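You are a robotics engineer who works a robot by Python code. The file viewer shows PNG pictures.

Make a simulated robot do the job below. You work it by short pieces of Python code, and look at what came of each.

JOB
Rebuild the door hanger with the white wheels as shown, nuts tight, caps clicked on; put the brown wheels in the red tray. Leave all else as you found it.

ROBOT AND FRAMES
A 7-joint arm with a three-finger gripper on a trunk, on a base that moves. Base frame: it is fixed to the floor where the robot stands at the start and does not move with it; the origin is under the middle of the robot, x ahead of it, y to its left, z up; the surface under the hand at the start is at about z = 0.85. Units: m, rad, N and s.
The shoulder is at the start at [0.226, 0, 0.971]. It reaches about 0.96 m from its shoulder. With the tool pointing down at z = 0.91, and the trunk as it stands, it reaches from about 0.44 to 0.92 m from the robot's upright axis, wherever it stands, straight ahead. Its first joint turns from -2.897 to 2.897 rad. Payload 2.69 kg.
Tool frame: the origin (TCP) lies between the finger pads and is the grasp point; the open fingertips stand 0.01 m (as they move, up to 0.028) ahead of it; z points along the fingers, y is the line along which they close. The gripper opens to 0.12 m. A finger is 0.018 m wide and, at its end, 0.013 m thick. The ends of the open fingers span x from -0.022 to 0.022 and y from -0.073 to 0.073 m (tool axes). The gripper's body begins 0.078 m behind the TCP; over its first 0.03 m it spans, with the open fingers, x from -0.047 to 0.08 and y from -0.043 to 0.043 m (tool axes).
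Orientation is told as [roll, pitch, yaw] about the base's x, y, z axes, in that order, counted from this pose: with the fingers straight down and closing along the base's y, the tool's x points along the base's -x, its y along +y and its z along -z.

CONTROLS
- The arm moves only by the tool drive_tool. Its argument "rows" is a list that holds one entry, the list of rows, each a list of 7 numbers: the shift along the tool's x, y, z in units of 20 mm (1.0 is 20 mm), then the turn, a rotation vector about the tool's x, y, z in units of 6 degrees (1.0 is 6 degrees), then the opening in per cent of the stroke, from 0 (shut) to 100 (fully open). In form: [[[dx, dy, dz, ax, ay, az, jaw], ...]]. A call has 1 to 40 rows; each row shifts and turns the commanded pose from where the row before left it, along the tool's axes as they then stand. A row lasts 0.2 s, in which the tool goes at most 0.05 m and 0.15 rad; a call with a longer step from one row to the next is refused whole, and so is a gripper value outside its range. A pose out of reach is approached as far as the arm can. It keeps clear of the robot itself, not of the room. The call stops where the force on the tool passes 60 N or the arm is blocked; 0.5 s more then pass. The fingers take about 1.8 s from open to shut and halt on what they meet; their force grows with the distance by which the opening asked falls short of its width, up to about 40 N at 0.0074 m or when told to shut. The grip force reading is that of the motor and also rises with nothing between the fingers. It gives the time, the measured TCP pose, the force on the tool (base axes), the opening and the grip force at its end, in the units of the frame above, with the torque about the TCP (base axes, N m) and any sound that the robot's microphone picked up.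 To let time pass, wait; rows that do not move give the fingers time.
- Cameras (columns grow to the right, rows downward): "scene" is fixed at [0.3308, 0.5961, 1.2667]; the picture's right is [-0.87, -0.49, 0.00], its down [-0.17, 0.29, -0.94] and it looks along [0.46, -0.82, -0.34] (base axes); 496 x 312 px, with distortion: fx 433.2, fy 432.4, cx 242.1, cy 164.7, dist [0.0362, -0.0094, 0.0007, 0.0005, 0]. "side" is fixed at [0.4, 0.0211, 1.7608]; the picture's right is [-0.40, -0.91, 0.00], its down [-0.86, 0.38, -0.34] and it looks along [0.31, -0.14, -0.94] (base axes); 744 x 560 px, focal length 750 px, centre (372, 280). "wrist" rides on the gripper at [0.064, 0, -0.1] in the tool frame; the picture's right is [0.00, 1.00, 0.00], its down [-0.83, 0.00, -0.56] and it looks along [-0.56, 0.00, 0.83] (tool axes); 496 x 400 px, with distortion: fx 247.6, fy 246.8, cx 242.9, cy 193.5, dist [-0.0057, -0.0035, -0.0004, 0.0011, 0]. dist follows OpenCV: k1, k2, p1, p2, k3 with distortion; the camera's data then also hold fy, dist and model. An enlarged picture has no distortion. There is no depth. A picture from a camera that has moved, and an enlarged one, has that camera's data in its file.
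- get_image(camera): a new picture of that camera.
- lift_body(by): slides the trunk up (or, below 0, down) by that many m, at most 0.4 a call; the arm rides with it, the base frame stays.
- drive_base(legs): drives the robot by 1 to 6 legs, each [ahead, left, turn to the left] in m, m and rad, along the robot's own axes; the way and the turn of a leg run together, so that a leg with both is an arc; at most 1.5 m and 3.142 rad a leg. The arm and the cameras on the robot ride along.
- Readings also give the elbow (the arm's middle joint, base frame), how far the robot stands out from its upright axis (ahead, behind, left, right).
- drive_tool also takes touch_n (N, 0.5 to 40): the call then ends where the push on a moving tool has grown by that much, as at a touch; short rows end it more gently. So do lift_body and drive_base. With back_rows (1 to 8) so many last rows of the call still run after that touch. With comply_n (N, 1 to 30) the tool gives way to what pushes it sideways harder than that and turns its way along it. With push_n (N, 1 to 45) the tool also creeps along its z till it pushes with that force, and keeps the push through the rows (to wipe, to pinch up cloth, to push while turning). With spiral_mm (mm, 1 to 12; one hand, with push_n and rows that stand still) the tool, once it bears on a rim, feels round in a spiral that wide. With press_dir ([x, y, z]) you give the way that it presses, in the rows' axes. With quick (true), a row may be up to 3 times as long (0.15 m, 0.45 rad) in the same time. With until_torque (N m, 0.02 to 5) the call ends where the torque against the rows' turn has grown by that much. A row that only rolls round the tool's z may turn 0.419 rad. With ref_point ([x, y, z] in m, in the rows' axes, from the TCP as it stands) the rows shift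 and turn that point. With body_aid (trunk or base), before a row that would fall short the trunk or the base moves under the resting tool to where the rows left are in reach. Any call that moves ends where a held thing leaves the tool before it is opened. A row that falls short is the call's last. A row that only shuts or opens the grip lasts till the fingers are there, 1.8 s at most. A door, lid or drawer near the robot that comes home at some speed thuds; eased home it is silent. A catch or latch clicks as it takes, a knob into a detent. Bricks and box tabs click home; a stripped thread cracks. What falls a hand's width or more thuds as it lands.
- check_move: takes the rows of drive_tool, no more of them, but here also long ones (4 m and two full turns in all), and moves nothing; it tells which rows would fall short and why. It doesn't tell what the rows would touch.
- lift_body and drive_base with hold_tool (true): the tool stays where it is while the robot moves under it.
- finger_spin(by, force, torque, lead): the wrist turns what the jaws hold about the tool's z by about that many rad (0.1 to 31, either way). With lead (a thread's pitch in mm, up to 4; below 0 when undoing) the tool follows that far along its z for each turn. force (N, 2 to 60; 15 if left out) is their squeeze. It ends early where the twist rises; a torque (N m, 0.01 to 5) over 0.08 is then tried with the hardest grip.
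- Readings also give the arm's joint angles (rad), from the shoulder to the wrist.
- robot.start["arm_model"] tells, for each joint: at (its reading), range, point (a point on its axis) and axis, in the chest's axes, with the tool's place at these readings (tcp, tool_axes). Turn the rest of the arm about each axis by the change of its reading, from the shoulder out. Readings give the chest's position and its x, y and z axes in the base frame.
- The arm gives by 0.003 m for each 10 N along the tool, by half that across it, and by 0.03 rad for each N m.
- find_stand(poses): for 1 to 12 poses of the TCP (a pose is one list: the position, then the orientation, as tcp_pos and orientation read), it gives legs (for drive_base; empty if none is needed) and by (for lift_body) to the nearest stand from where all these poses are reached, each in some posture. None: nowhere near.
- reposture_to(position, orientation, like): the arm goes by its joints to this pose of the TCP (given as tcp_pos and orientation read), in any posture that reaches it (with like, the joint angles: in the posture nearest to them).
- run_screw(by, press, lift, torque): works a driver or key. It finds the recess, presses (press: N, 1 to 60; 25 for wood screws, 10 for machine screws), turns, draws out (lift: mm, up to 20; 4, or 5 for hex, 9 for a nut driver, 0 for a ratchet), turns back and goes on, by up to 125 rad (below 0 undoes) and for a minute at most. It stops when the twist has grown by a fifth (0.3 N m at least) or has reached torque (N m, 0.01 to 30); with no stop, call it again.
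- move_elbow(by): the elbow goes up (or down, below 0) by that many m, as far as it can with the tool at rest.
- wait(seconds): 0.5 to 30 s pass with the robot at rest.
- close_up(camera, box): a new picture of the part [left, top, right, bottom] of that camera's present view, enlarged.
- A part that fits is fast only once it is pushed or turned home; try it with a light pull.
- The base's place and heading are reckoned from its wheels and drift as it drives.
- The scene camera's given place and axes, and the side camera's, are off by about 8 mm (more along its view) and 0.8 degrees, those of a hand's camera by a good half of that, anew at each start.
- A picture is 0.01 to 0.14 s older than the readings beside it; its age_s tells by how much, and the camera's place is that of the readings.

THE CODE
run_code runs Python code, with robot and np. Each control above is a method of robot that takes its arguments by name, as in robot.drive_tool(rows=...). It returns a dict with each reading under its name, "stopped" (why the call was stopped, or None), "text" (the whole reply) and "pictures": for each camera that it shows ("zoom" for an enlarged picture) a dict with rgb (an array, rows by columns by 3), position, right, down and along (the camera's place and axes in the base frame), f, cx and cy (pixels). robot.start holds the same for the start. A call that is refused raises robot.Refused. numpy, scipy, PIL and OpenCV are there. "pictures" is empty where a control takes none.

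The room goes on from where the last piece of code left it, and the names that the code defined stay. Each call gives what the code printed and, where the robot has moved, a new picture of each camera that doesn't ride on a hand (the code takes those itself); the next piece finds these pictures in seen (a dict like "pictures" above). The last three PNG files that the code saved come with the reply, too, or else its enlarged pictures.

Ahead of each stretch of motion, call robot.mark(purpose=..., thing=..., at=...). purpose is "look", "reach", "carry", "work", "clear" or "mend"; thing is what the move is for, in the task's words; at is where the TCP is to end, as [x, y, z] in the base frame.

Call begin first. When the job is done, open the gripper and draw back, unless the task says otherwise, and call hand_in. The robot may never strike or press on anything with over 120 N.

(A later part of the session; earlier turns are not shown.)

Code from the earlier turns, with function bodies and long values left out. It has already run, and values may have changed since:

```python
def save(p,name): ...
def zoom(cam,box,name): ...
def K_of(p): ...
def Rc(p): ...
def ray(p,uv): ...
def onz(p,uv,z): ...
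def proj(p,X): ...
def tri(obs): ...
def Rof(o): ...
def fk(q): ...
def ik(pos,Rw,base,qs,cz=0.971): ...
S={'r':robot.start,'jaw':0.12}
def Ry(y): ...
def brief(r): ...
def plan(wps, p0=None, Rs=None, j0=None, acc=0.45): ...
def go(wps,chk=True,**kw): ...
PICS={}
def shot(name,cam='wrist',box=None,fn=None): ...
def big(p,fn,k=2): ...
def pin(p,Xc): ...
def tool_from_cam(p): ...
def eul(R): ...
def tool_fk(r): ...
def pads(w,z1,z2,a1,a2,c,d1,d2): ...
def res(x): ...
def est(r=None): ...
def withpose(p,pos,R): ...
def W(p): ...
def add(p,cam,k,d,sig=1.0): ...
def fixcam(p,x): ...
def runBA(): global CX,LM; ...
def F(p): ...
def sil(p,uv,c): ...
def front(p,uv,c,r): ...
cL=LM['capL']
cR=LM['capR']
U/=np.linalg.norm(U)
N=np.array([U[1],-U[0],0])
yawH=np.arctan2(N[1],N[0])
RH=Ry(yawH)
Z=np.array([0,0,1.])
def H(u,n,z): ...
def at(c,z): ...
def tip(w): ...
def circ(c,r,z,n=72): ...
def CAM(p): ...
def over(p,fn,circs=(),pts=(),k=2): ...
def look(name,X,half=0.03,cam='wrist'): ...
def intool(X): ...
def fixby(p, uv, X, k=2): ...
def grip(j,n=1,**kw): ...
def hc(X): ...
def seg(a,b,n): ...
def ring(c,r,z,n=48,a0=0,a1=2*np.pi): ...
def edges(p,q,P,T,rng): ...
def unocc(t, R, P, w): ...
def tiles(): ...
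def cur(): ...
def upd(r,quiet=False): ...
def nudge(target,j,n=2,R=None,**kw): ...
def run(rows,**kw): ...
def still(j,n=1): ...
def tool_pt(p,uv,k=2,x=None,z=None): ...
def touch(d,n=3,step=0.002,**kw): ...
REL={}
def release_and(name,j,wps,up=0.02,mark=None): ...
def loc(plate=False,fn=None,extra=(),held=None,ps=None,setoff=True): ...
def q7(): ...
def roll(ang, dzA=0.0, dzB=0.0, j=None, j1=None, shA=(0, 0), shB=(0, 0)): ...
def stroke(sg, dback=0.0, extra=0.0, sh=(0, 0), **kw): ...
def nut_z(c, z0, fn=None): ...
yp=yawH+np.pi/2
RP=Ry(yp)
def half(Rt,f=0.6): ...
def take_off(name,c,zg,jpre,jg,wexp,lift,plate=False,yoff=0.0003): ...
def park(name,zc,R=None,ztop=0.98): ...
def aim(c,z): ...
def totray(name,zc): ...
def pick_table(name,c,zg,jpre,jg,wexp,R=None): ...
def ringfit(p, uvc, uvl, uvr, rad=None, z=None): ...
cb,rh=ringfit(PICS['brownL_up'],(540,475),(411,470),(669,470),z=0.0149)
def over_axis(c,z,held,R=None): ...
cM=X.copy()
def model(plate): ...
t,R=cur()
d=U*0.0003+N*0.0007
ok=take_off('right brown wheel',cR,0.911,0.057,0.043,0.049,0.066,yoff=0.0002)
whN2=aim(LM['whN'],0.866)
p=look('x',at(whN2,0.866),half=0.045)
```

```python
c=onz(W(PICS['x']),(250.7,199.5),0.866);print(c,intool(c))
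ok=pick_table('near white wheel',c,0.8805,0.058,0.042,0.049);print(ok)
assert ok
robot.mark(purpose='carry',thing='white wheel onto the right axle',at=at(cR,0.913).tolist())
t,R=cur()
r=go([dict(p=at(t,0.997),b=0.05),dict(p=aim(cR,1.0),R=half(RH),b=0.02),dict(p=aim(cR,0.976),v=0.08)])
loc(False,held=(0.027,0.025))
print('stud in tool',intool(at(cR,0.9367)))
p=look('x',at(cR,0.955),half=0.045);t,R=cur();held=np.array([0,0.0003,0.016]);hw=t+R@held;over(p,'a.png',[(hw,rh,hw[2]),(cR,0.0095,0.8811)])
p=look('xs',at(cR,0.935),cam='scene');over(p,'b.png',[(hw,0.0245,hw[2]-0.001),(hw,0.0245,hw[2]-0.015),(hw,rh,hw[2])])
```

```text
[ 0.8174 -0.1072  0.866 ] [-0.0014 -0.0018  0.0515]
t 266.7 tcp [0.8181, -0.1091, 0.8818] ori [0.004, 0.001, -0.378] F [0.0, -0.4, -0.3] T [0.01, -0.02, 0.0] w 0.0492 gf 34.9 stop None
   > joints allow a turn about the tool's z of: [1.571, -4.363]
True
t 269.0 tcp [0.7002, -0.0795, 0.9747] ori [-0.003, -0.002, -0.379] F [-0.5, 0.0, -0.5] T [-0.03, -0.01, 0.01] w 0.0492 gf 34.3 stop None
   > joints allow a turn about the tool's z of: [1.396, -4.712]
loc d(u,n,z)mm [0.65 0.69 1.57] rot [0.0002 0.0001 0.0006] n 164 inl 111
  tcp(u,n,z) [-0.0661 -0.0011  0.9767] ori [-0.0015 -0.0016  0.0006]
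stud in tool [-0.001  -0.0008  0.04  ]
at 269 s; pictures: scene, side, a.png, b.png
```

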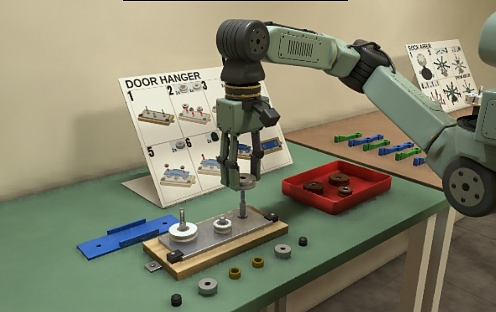

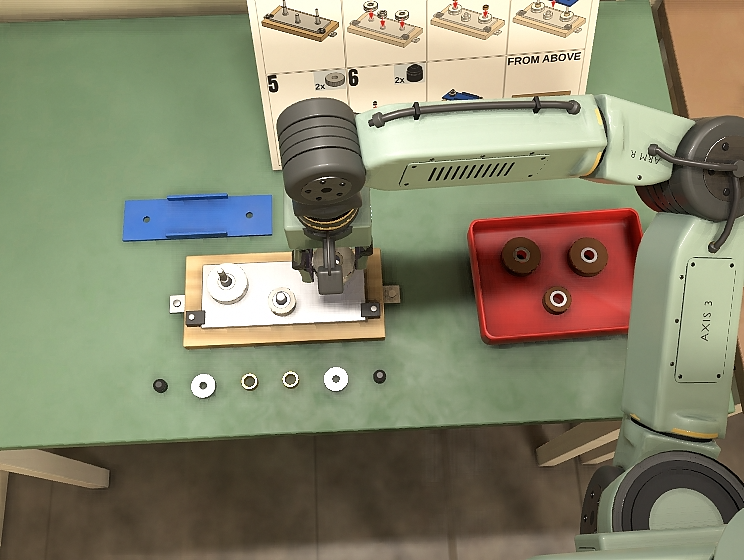

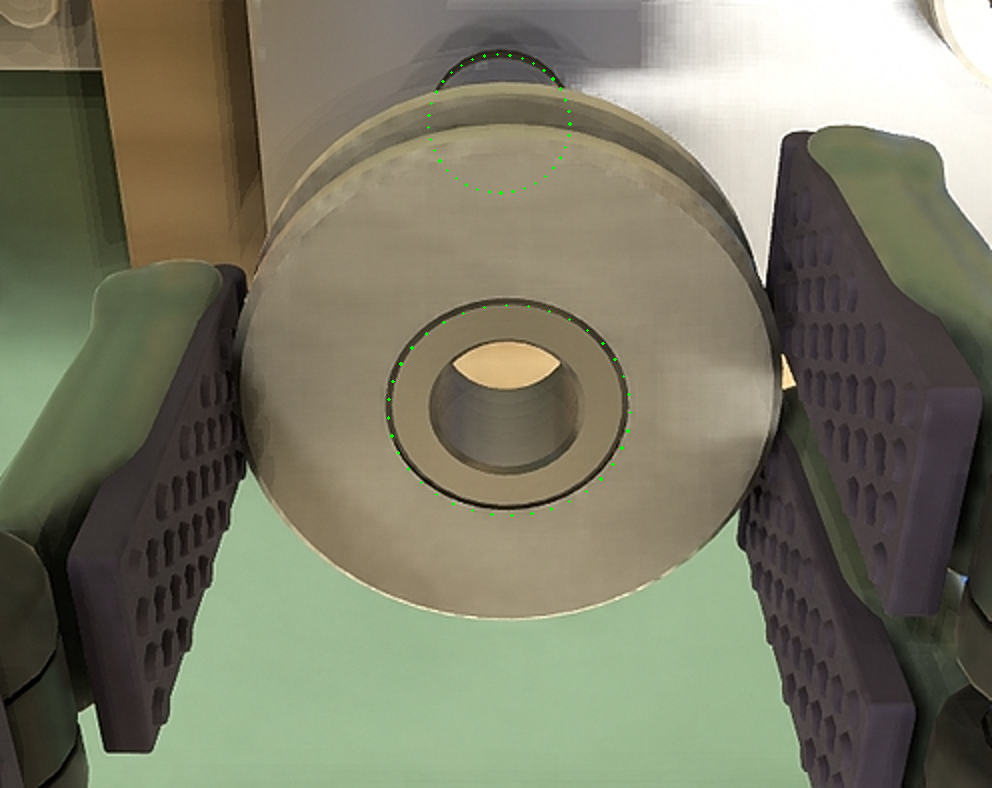

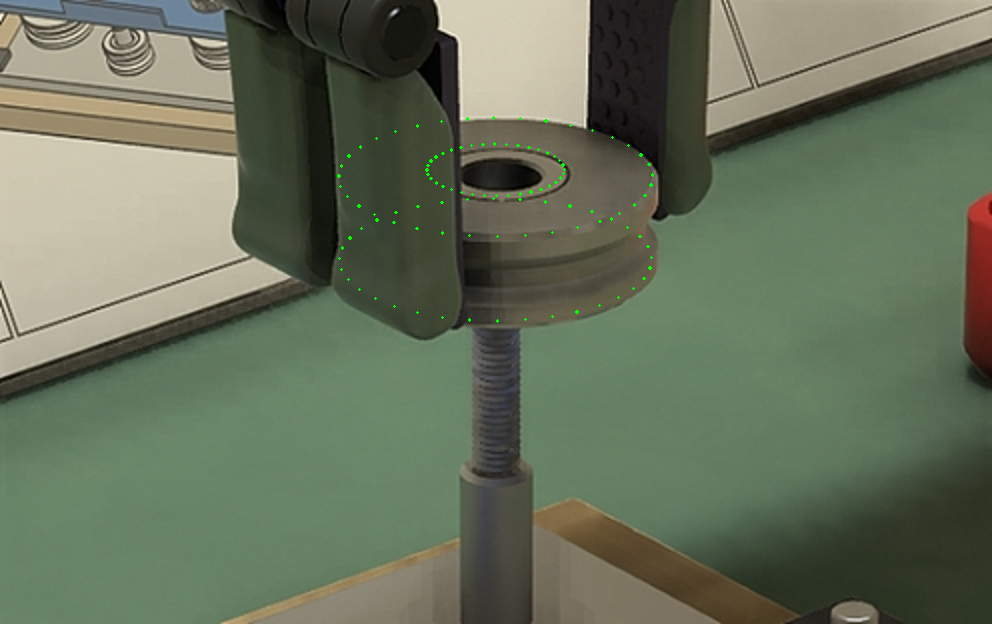

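```python
held=np.array([0.0006,0.0002,0.016])
r=go([dict(p=over_axis(cR,0.971,held),R=half(RH),v=0.03,b=0.003),dict(p=over_axis(cR,0.946,held,RH),v=0.04)],touch_n=6)
loc(False,held=(0.027,0.025));t,R=cur();hw=t+R@held
dd=(hc(t+R@np.array([held[0],held[1],0.032]))-hc(cR))[:2];print('bore-axis (u,n) mm',dd*1000)
p=look('x',at(cR,0.93),half=0.025);over(p,'a.png',[(hw,rh,hw[2]),(cR,0.003,0.9367)])
```

```text
t 270.6 tcp [0.7016, -0.081, 0.9454] ori [-0.003, -0.002, -0.379] F [0.2, 0.1, 0.0] T [0.01, 0.02, 0.0] w 0.0492 gf 34.7 stop None
   > joints allow a turn about the tool's z of: [1.396, -4.712]
loc d(u,n,z)mm [0.02 0.55 1.13] rot [ 0.0003 -0.0002 -0.0001] n 122 inl 97
  tcp(u,n,z) [-0.0683  0.      0.946 ] ori [-0.0025 -0.0015  0.0006]
bore-axis (u,n) mm [-1.2766 -0.5182]
at 271 s; pictures: scene, side, a.png
```

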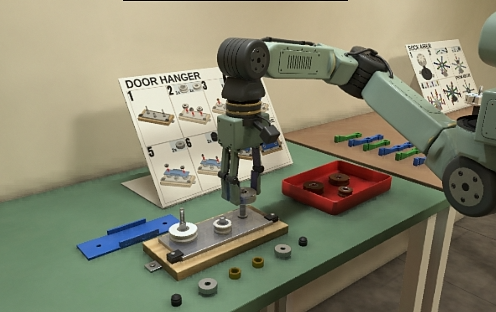

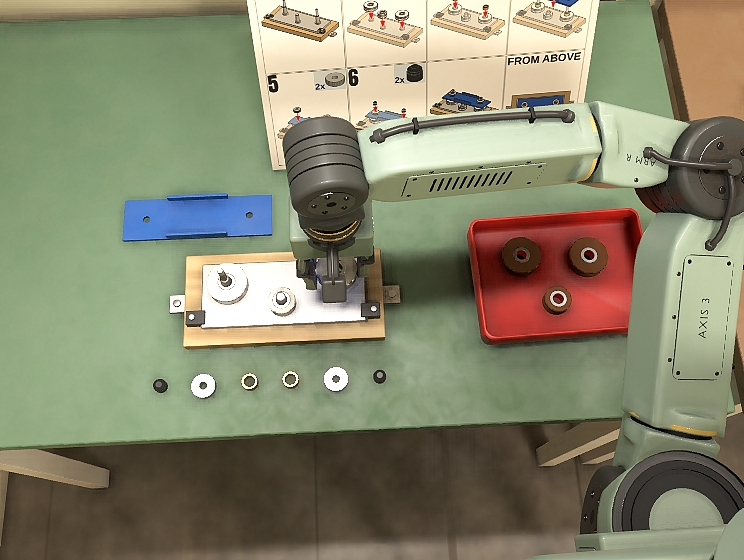

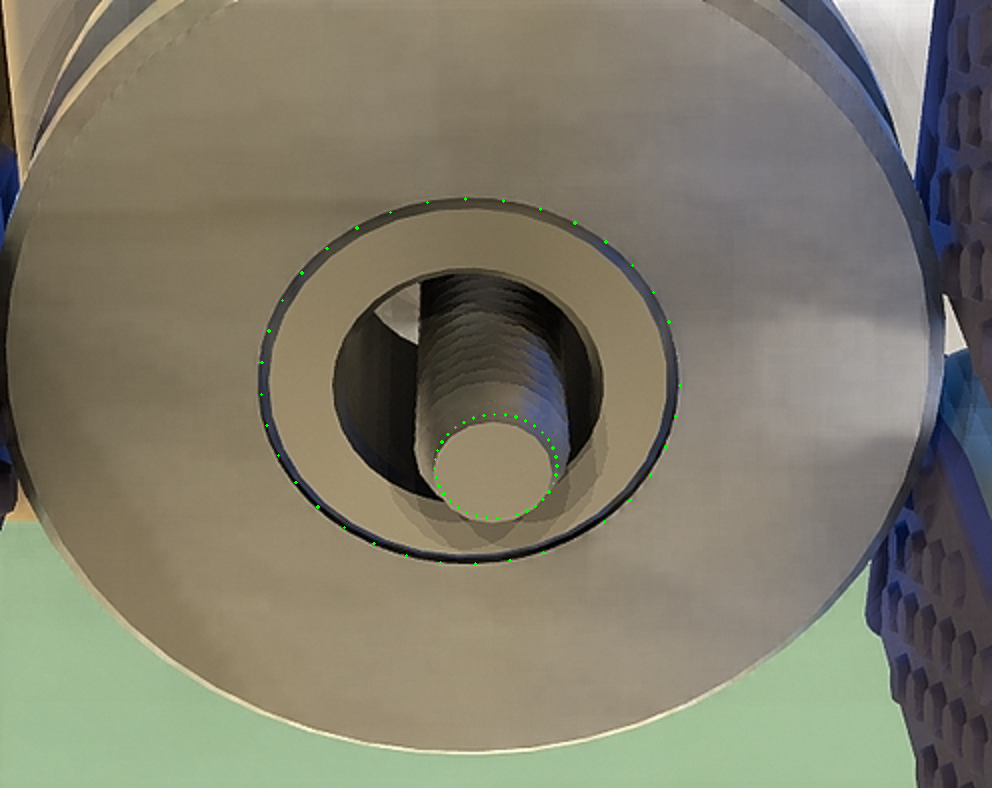

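```python
t,R=cur();d=U*0.0011+N*0.0007
r=go([dict(p=t+d-Z*0.002,v=0.012),dict(p=t+d-Z*0.010,v=0.015),dict(p=t+d-Z*0.028,v=0.025),dict(p=t+d-Z*0.038,v=0.012)],touch_n=7)
p=look('xs',at(cR,0.90),cam='scene');over(p,'b.png',[(cR,0.0245,0.896),(cR,0.006,0.9085)])
assert r['stopped'] and r['tcp_pos'][2]<0.917
c=REL['spR'][0]
r=release_and('right white wheel',0.058,lambda t:[dict(p=at(t,0.988),b=0.015),dict(p=at(c,0.975),R=RH,j=0.036,b=0.05),dict(p=at(c,0.908),j=0.033,v=0.15)],mark=dict(purpose='reach',thing='right spacer',at=at(c,0.881).tolist()))
p=look('x',at(c,0.8615),half=0.03);over(p,'a.png',[(c,0.0098,0.8615)]);print(intool(c))
```

```text
t 273.7 tcp [0.7027, -0.0806, 0.9121] ori [-0.003, -0.002, -0.379] F [0.7, -0.5, -0.1] T [0.0, 0.0, -0.04] w 0.0492 gf 34.9 stop stopped in row 12: the force on the tool changed by as much as was asked; the commanded pose now lies on the row's line, as far along as the tool got
   > joints allow a turn about the tool's z of: [1.396, -4.712]
   > stopped in row 12: the force on the tool changed by as much as was asked; the commanded pose now lies on the row's line, as far along as the tool got
t 274.2 tcp [0.7027, -0.0806, 0.9121] ori [-0.003, -0.002, -0.379] F [0.1, -0.5, 0.8] T [-0.01, 0.02, -0.02] w 0.0585 gf 0.0 stop None
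   > mean force: [0.03, -0.04, 0.14]
   > joints allow a turn about the tool's z of: [1.396, -4.712]
t 277.0 tcp [0.6144, 0.0198, 0.9062] ori [0.001, 0.0, -0.381] F [-0.3, 0.1, -0.3] T [0.02, -0.01, 0.0] w 0.034 gf 0.1 stop None
   > joints allow a turn about the tool's z of: [1.047, -5.061]
[-0.0002 -0.0004  0.026 ]
at 277 s; pictures: scene, side, b.png, a.png
```

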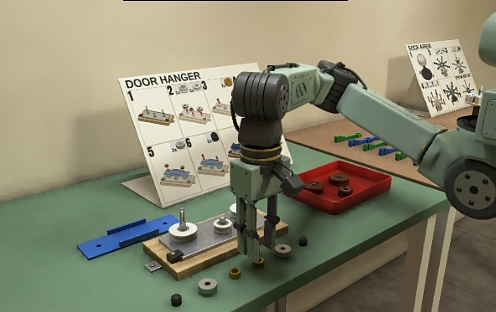

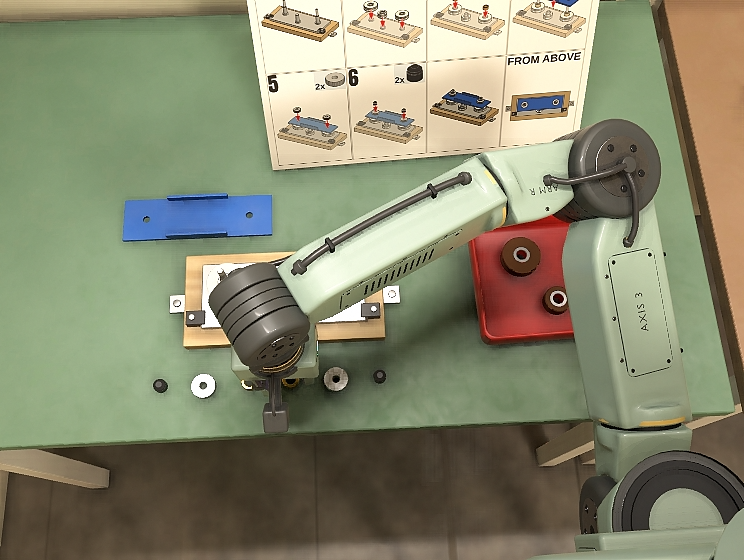

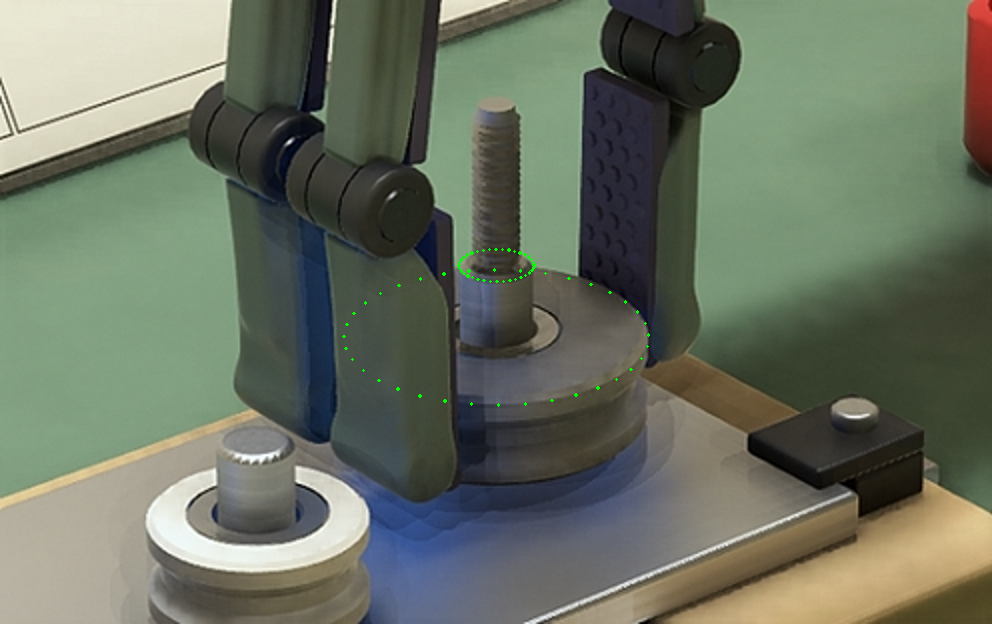

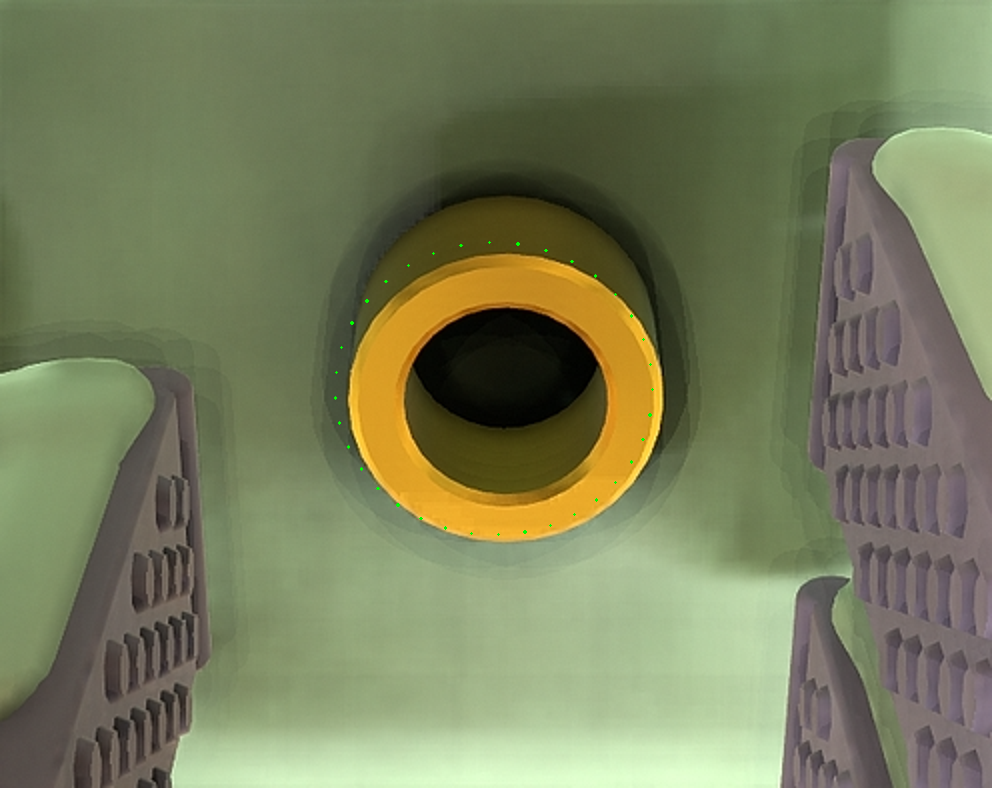

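```python
def carry_over(name,c,zstop,zend,R=None):
    robot.mark(purpose='carry',thing=name,at=at(c,zend).tolist())
    t,_=cur()
    return go([dict(p=at(t,0.995),b=0.05),dict(p=aim(c,0.998),R=half(RH) if R is None else R,b=0.018),dict(p=aim(c,zstop),v=0.08)])
c=onz(W(PICS['x']),(253,202),0.8615)-U*0.0003
ok=pick_table('right spacer',c,0.8805,0.027,0.0145,0.0193);print(ok);assert ok
zg=S['r']['tcp_pos'][2]
r=carry_over('right spacer onto its axle',cR,0.975,0.928)
loc(False,held=(0.012,0.025))
print('stud in tool',intool(at(cR,0.9367)))
p=look('x',at(cR,0.95),half=0.03);t,R=cur();held=np.array([0,0.0004,zg+0.0007-0.8615]);hw=t+R@held;over(p,'a.png',[(hw,0.0066,hw[2]),(cR,0.003,0.9367),(cR,rh,0.897)]);print(held)
```

```text
t 279.0 tcp [0.613, 0.0191, 0.8819] ori [0.001, 0.0, -0.381] F [0.5, 0.7, -0.7] T [-0.03, -0.02, -0.02] w 0.0198 gf 19.9 stop None
   > joints allow a turn about the tool's z of: [1.047, -5.061]
True
t 281.2 tcp [0.7004, -0.0813, 0.9733] ori [0.002, 0.004, -0.38] F [0.5, 0.3, -0.2] T [0.02, -0.02, -0.02] w 0.0198 gf 19.6 stop None
   > joints allow a turn about the tool's z of: [1.396, -4.712]
loc d(u,n,z)mm [0.93 1.83 1.44] rot [0.0003 0.0002 0.0004] n 196 inl 142
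  tcp(u,n,z) [-0.0674  0.0002  0.975 ] ori [ 0.0029  0.0036 -0.0001]
stud in tool [0.     0.0004 0.0383]
[0.     0.0004 0.0211]
at 281 s; pictures: scene, side, a.png
```

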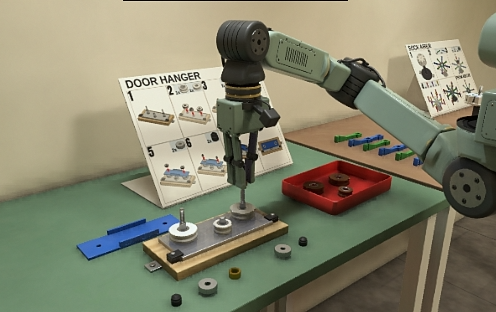

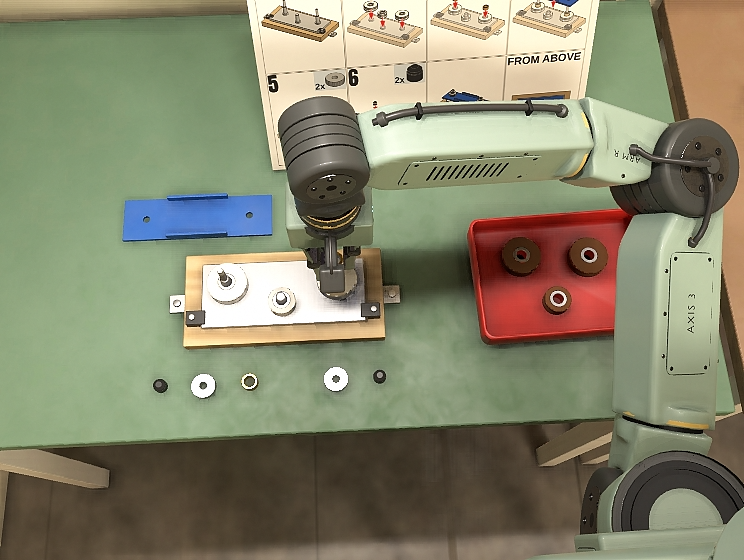

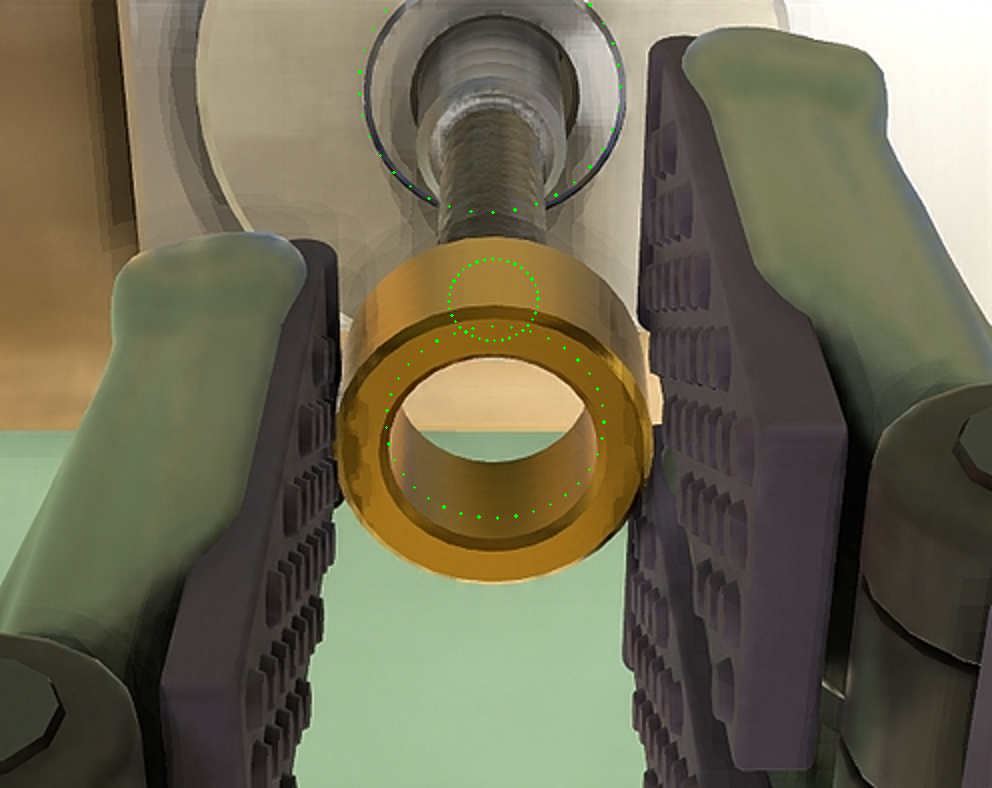

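```python
h2,_=ringfit(PICS['x'],(494,459),(336,450),(652,450),rad=0.0097);print(h2)
h3=tool_pt(PICS['x'],(494,459),z=held[2]);print(h3)
held=(h2+h3)/2
r=go([dict(p=over_axis(cR,0.970,held),R=half(RH),v=0.03,b=0.003),dict(p=over_axis(cR,0.9455,held,RH),v=0.04)],touch_n=6)
loc(False,held=(0.012,0.025));t,R=cur();hw=t+R@held
dd=(hc(t+R@np.array([held[0],held[1],0.032]))-hc(cR))[:2];print('bore-axis (u,n) mm',dd*1000)
p=look('x',at(cR,0.93),half=0.025);over(p,'a.png',[(hw,0.0066,hw[2]),(cR,0.003,0.9367)])
p=look('xs',at(cR,0.92),cam='scene');over(p,'b.png',[(hw,0.0097,hw[2]),(cR,0.006,0.9085)])
```

```text
[-0.0027  0.0004  0.0217]
[-0.0024  0.0004  0.0211]
t 282.8 tcp [0.6979, -0.0795, 0.9446] ori [0.002, 0.004, -0.38] F [0.1, -0.1, -0.9] T [0.02, -0.01, -0.01] w 0.0198 gf 19.1 stop None
   > joints allow a turn about the tool's z of: [1.396, -4.712]
loc d(u,n,z)mm [-0.03  2.15  0.88] rot [ 0.     -0.0001 -0.0001] n 172 inl 140
  tcp(u,n,z) [-0.0679 -0.0022  0.9454] ori [ 0.0027  0.0032 -0.0006]
bore-axis (u,n) mm [-0.5035  0.282 ]
at 283 s; pictures: scene, side, a.png, b.png
```

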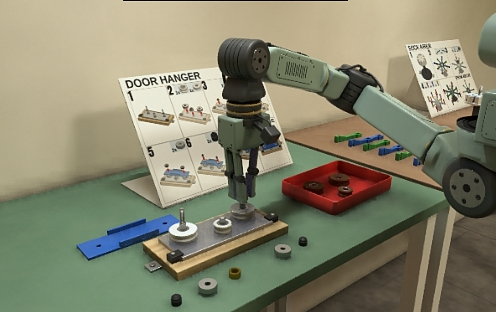

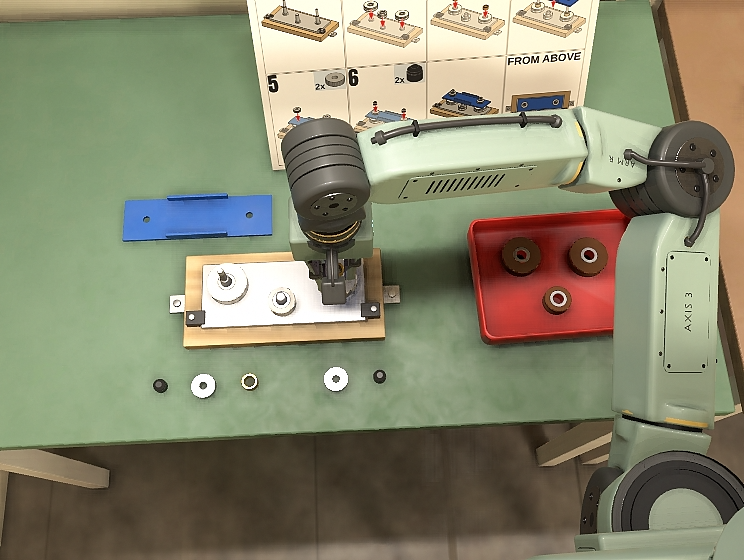

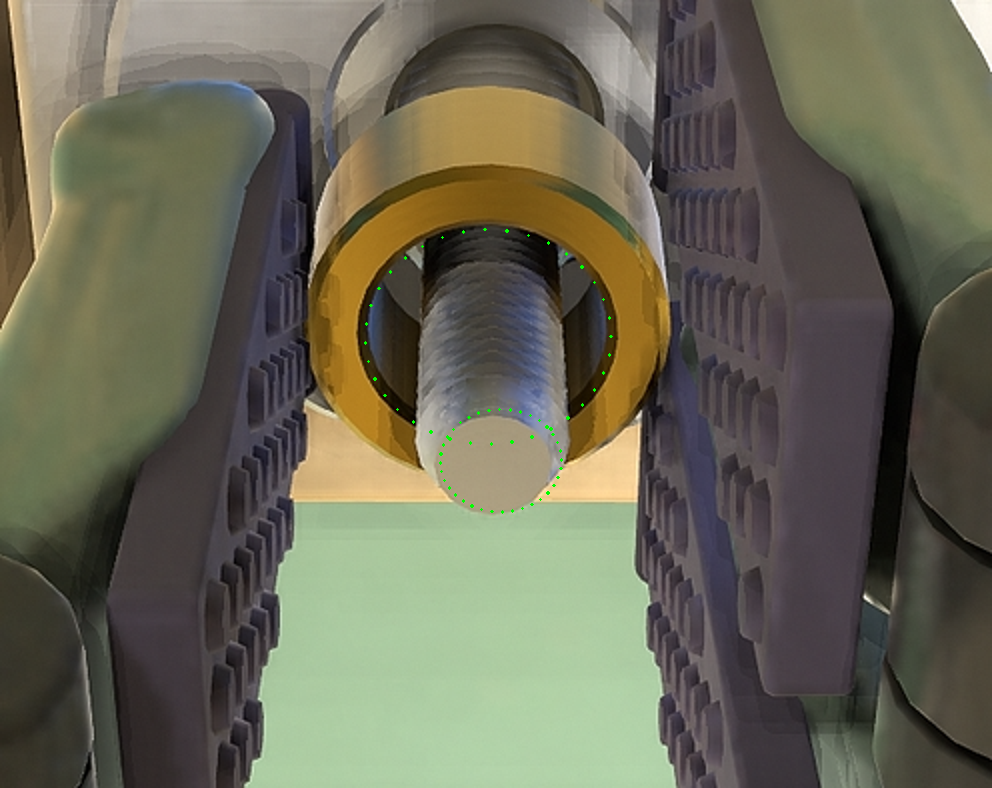

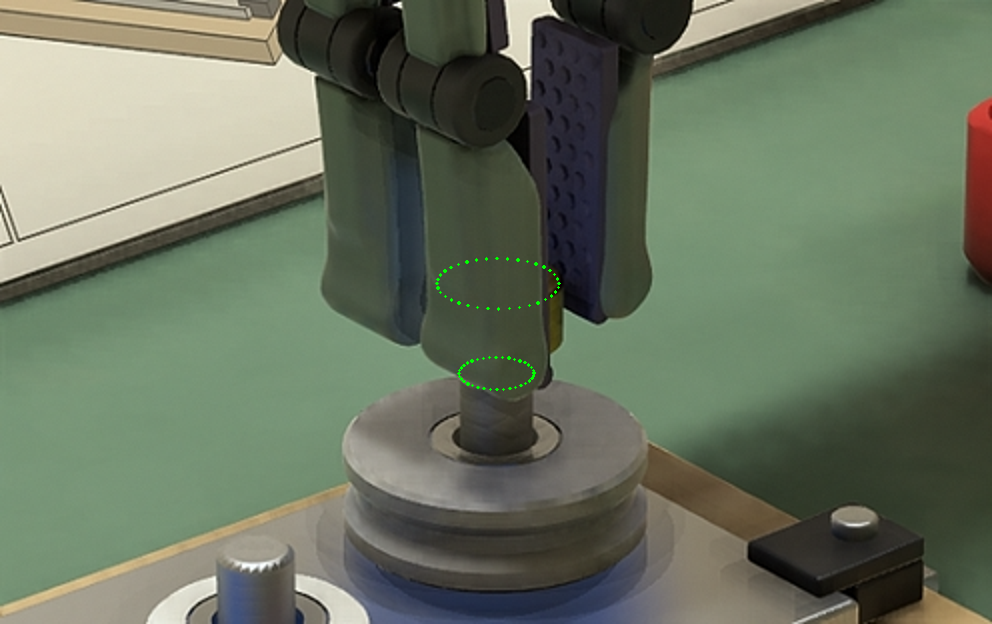

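```python
t,R=cur();d=U*0.0003+N*0.0001
r=go([dict(p=t+d-Z*0.002,v=0.012),dict(p=t+d-Z*0.021,v=0.014)],touch_n=7)
p=look('xs',at(cR,0.91),cam='scene');over(p,'b.png',[(cR,0.0097,0.9085)])
assert r['stopped'] and r['tcp_pos'][2]<0.932
c=REL['spL'][0]
r=release_and('right spacer',0.028,lambda t:[dict(p=at(t,0.988),b=0.015),dict(p=at(c,0.98),R=RH,j=0.033,b=0.05),dict(p=at(c,0.908),v=0.15)],mark=dict(purpose='reach',thing='left spacer',at=at(c,0.881).tolist()))
p=look('x',at(c,0.8615),half=0.03);over(p,'a.png',[(c,0.0097,0.8615)]);print(intool(c))
p=look('xs',at(cR,0.91),cam='scene');over(p,'c.png',[(cR,0.0097,0.9085)])
```

```text
t 285.2 tcp [0.7008, -0.0803, 0.9272] ori [0.002, 0.003, -0.38] F [-0.3, -0.5, 0.1] T [-0.03, -0.03, -0.02] w 0.0198 gf 19.7 stop stopped in row 8: the force on the tool changed by as much as was asked; the commanded pose now lies on the row's line, as far along as the tool got
   > joints allow a turn about the tool's z of: [1.396, -4.712]
   > stopped in row 8: the force on the tool changed by as much as was asked; the commanded pose now lies on the row's line, as far along as the tool got
t 285.7 tcp [0.7007, -0.0802, 0.9271] ori [0.002, 0.003, -0.38] F [-0.4, -0.7, 0.3] T [0.0, -0.02, -0.01] w 0.0279 gf 0.1 stop None
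   > mean force: [-0.16, 0.17, 0.03]
   > joints allow a turn about the tool's z of: [1.396, -4.712]
t 288.3 tcp [0.6321, 0.0711, 0.9058] ori [-0.006, 0.001, -0.373] F [1.1, -0.2, 0.7] T [0.01, -0.02, 0.02] w 0.033 gf 0.1 stop None
   > joints allow a turn about the tool's z of: [1.047, -5.061]
[-0.0025 -0.0024  0.0214]
at 288 s; pictures: scene, side, b.png, a.png, c.png
```

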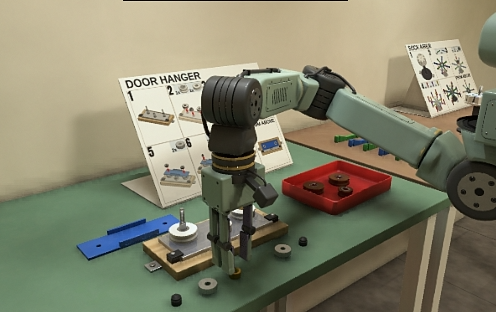

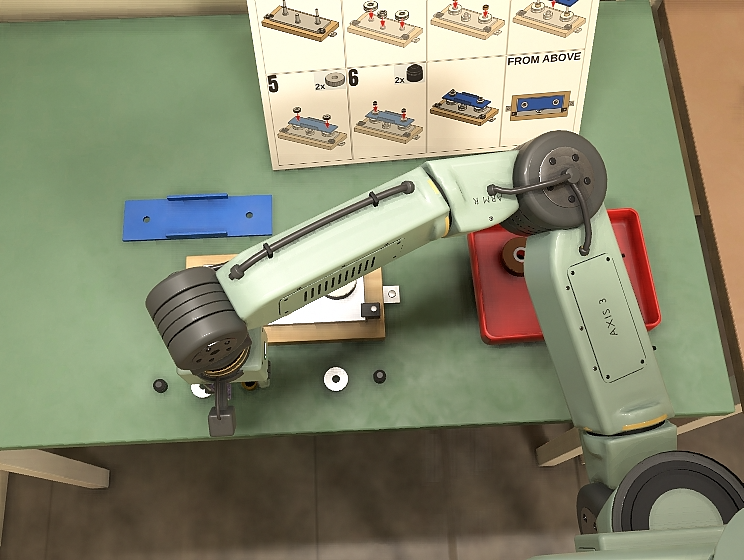

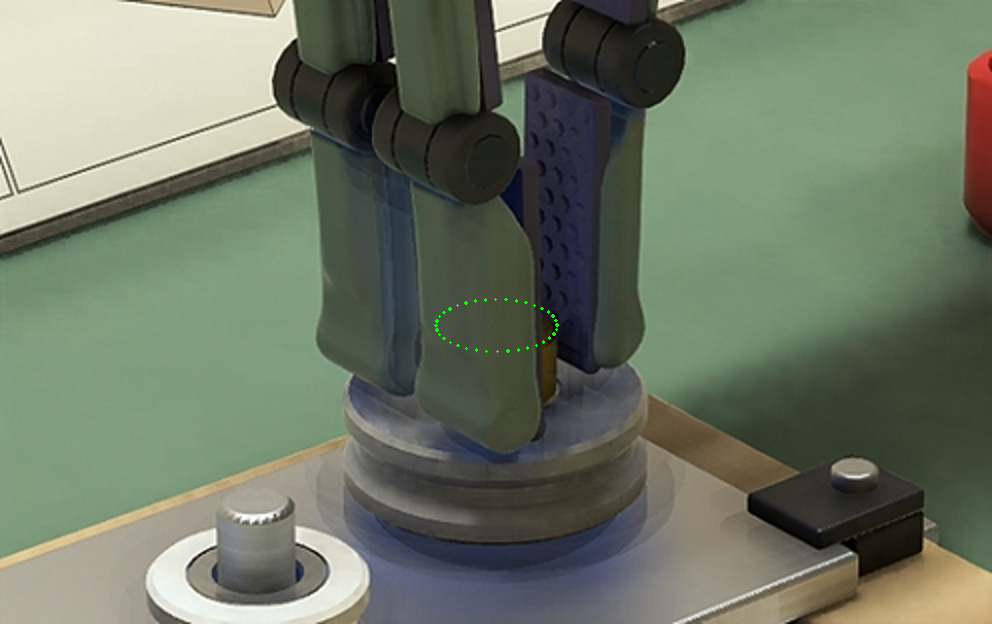

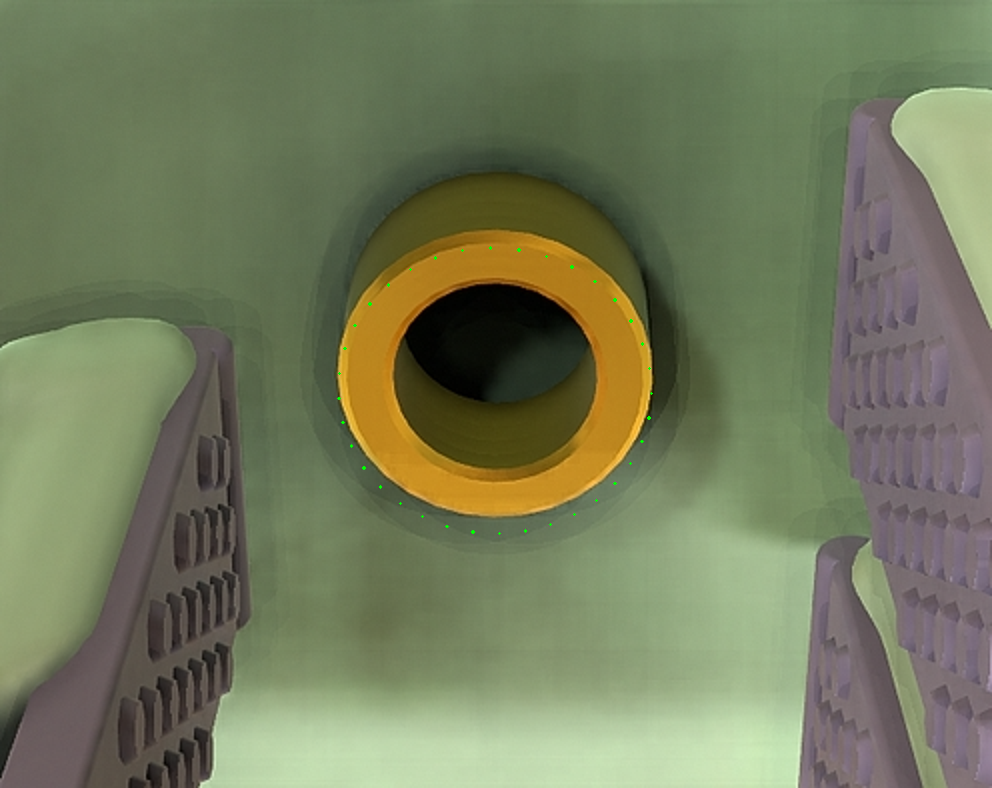

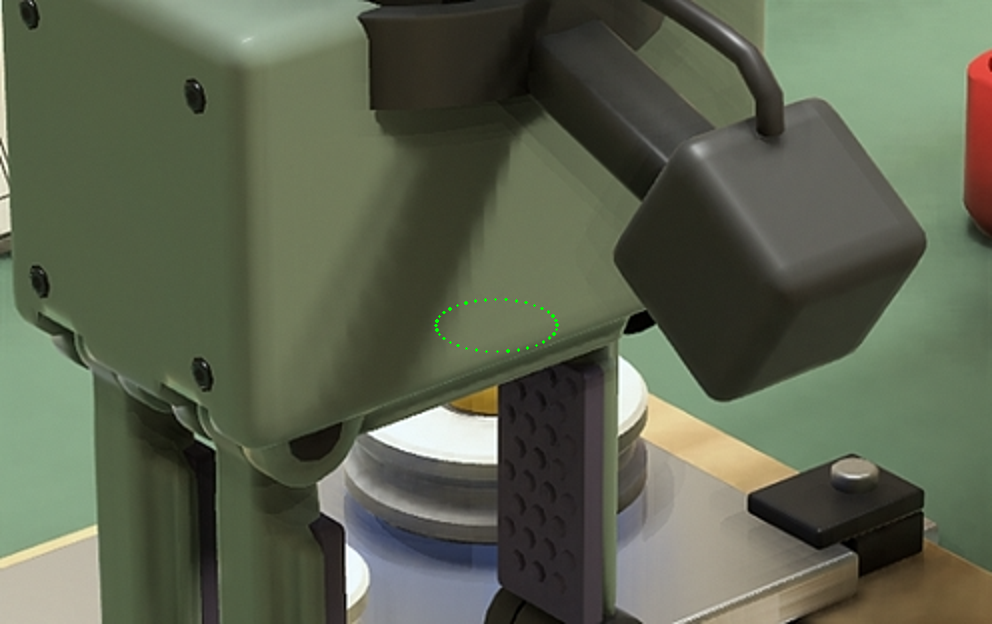

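```python
c=onz(W(PICS['x']),(247.5,190.5),0.8615)-U*0.0003+N*0.0008
ok=pick_table('left spacer',c,0.880,0.027,0.0145,0.0193);print(ok);assert ok
zg=S['r']['tcp_pos'][2]
r=carry_over('left spacer onto its axle',cL,0.975,0.928)
loc(False,held=(0.012,0.025))
print('stud in tool',intool(at(cL,0.9367)))
p=look('x',at(cL,0.95),half=0.03);t,R=cur();held=np.array([0,0.0004,zg+0.0007-0.8615]);hw=t+R@held;over(p,'a.png',[(hw,0.0066,hw[2]),(cL,0.003,0.9367),(cL,rh,0.897)]);print(held)
```

```text
t 290.0 tcp [0.6321, 0.0654, 0.8811] ori [0.0, -0.007, -0.381] F [-0.6, 0.5, 0.4] T [-0.01, -0.03, -0.01] w 0.0193 gf 19.6 stop None
   > joints allow a turn about the tool's z of: [1.047, -5.061]
True
t 292.2 tcp [0.7526, 0.0461, 0.9757] ori [-0.001, 0.001, -0.38] F [0.5, 0.1, -0.1] T [-0.02, -0.04, -0.02] w 0.0193 gf 19.1 stop None
   > joints allow a turn about the tool's z of: [1.396, -4.712]
loc d(u,n,z)mm [-2.46  1.85 -0.07] rot [-0.0001  0.0003 -0.001 ] n 192 inl 136
  tcp(u,n,z) [0.0666 0.0016 0.976 ] ori [-0.0012  0.0007 -0.0009]
stud in tool [0.0016 0.0004 0.0393]
[0.     0.0004 0.0203]
at 292 s; pictures: scene, side, a.png
```

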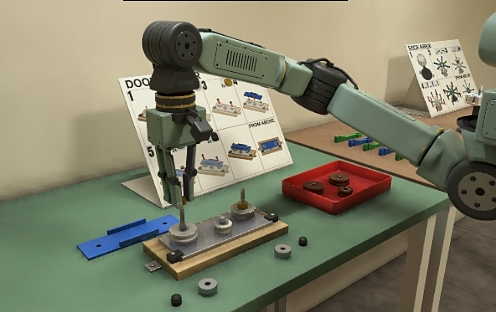

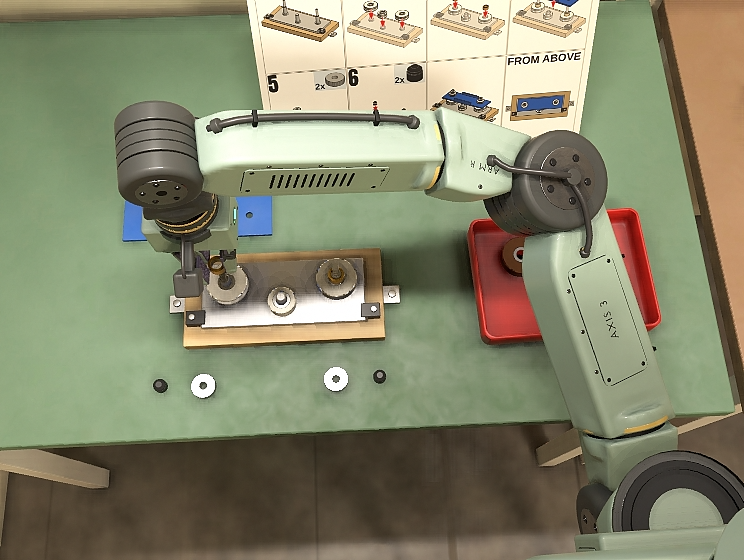

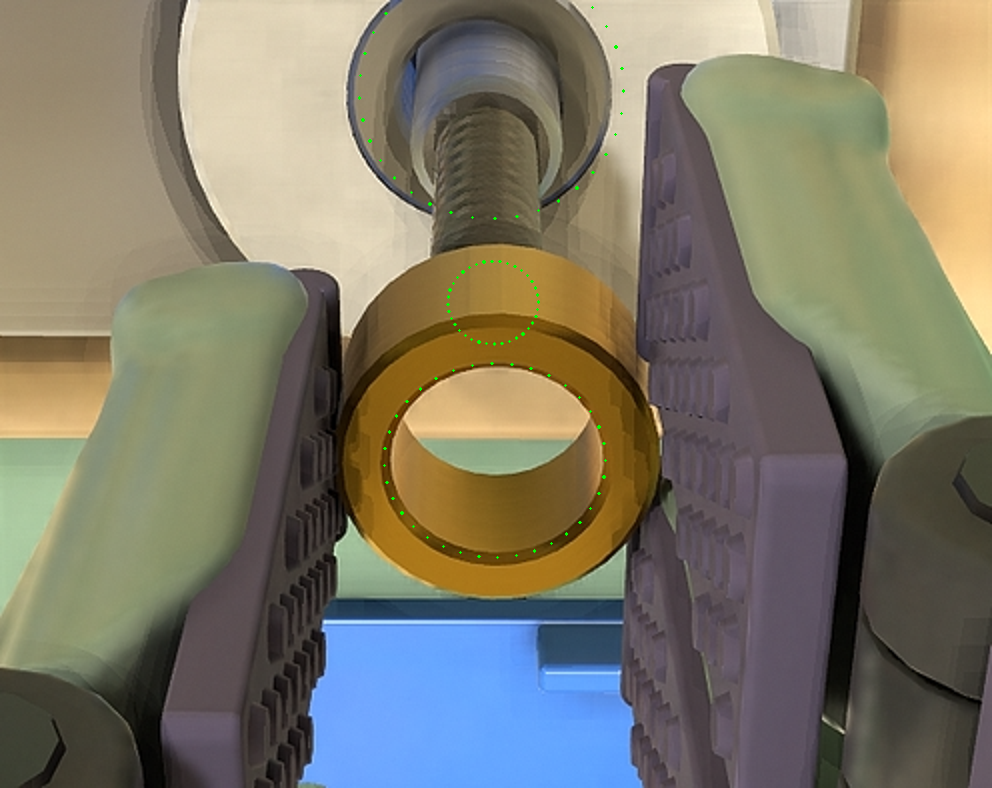

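```python
held=np.array([-0.0003,0.0005,0.0203])
r=go([dict(p=over_axis(cL,0.970,held)-U*0.0003,R=half(RH),v=0.03,b=0.003),dict(p=over_axis(cL,0.9455,held,RH)-U*0.0003,v=0.04)],touch_n=6)
loc(False,held=(0.012,0.025));t,R=cur();hw=t+R@held
dd=(hc(t+R@np.array([held[0],held[1],0.032]))-hc(cL))[:2];print('bore-axis (u,n) mm',dd*1000)
p=look('x',at(cL,0.93),half=0.025);over(p,'a.png',[(hw,0.0066,hw[2]),(cL,0.003,0.9367)])
p=look('xs',at(cL,0.92),cam='scene');over(p,'b.png',[(hw,0.0097,hw[2]),(cL,0.006,0.9085)])
```

```text
t 293.8 tcp [0.7529, 0.0452, 0.9442] ori [-0.003, 0.001, -0.38] F [-0.6, 0.5, 0.1] T [0.0, -0.01, -0.01] w 0.0193 gf 18.6 stop None
   > joints allow a turn about the tool's z of: [1.396, -4.712]
loc d(u,n,z)mm [-1.82  1.03  0.45] rot [-0.0002 -0.0001 -0.0007] n 154 inl 125
  tcp(u,n,z) [0.0667 0.0006 0.9448] ori [-0.0025  0.0012 -0.0007]
bore-axis (u,n) mm [0.2059 0.8662]
at 294 s; pictures: scene, side, a.png, b.png
```

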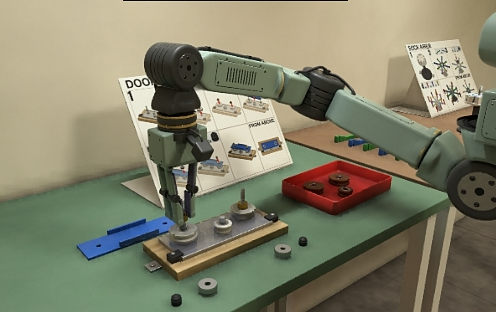

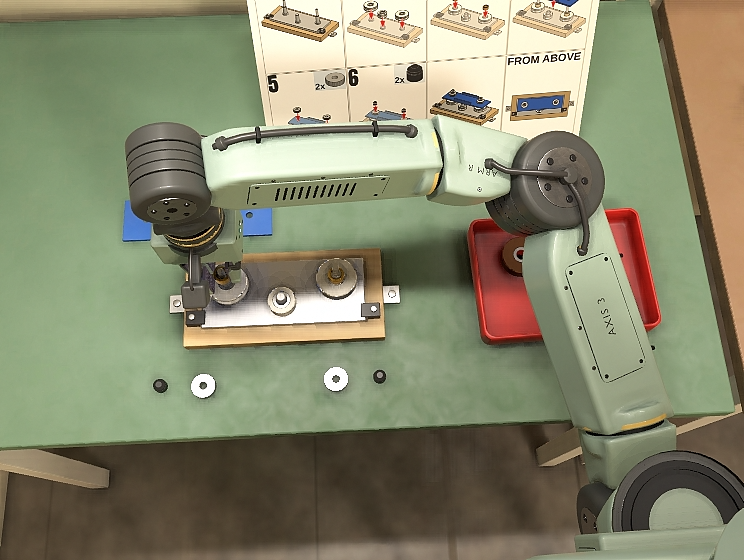

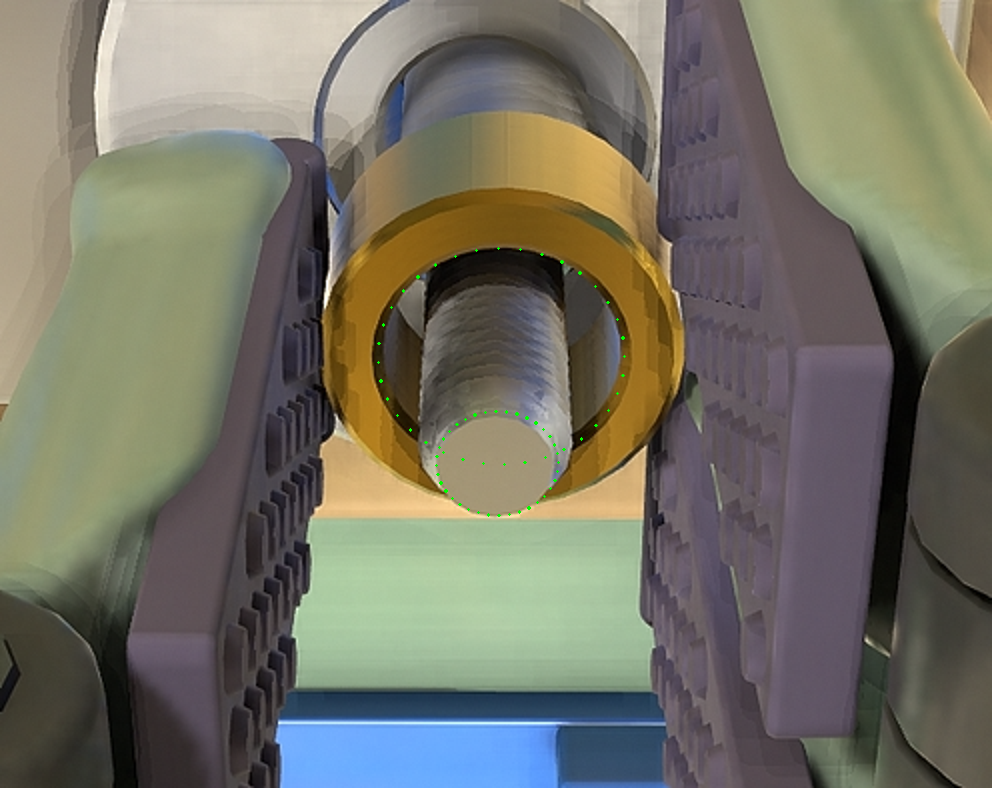

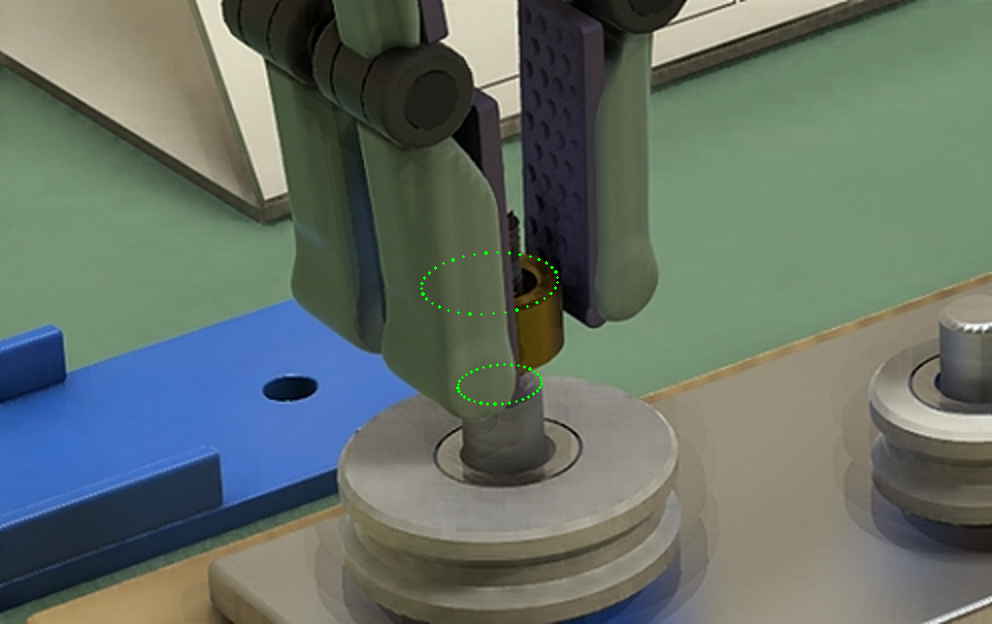

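```python
t,R=cur();d=-U*0.0003-N*0.0005
r=go([dict(p=t+d-Z*0.002,v=0.012),dict(p=t+d-Z*0.021,v=0.014)],touch_n=7)
assert r['stopped'] and r['tcp_pos'][2]<0.932
c=REL['plate'][0]
r=release_and('left spacer',0.028,lambda t:[dict(p=at(t,0.985),R=Ry(yawH+0.2),b=0.012),dict(p=at(c,0.975),R=Ry(yp-0.3),j=0.07,b=0.04),dict(p=at(c,0.905),R=RP,j=0.074,v=0.15)],mark=dict(purpose='reach',thing='blue plate',at=at(c,0.881).tolist()))
t,R=cur()
p=shot('full',box=[0,0,496,400]);over(p,'a.png',pts=[at(c,0.8543)-U*0.0669,at(c,0.8543)+U*0.0669])
p=look('xs',H(0,0,0.9),half=0.1,cam='scene');over(p,'b.png',[(cR,0.0097,0.9085),(cL,0.0097,0.9085)])
```

```text
t 295.6 tcp [0.7511, 0.0442, 0.9264] ori [0.001, 0.001, -0.38] F [0.5, 0.6, 5.3] T [0.0, 0.0, 0.02] w 0.0193 gf 18.6 stop None
   > joints allow a turn about the tool's z of: [1.396, -4.712]
Traceback (most recent call last):
  File "code69", line 4, in <module>
    assert r['stopped'] and r['tcp_pos'][2]<0.932
           ^^^^^^^^^^^^^^^^^^^^^^^^^^^^^^^^^^^^^^
AssertionError
at 296 s; pictures: scene, side
```

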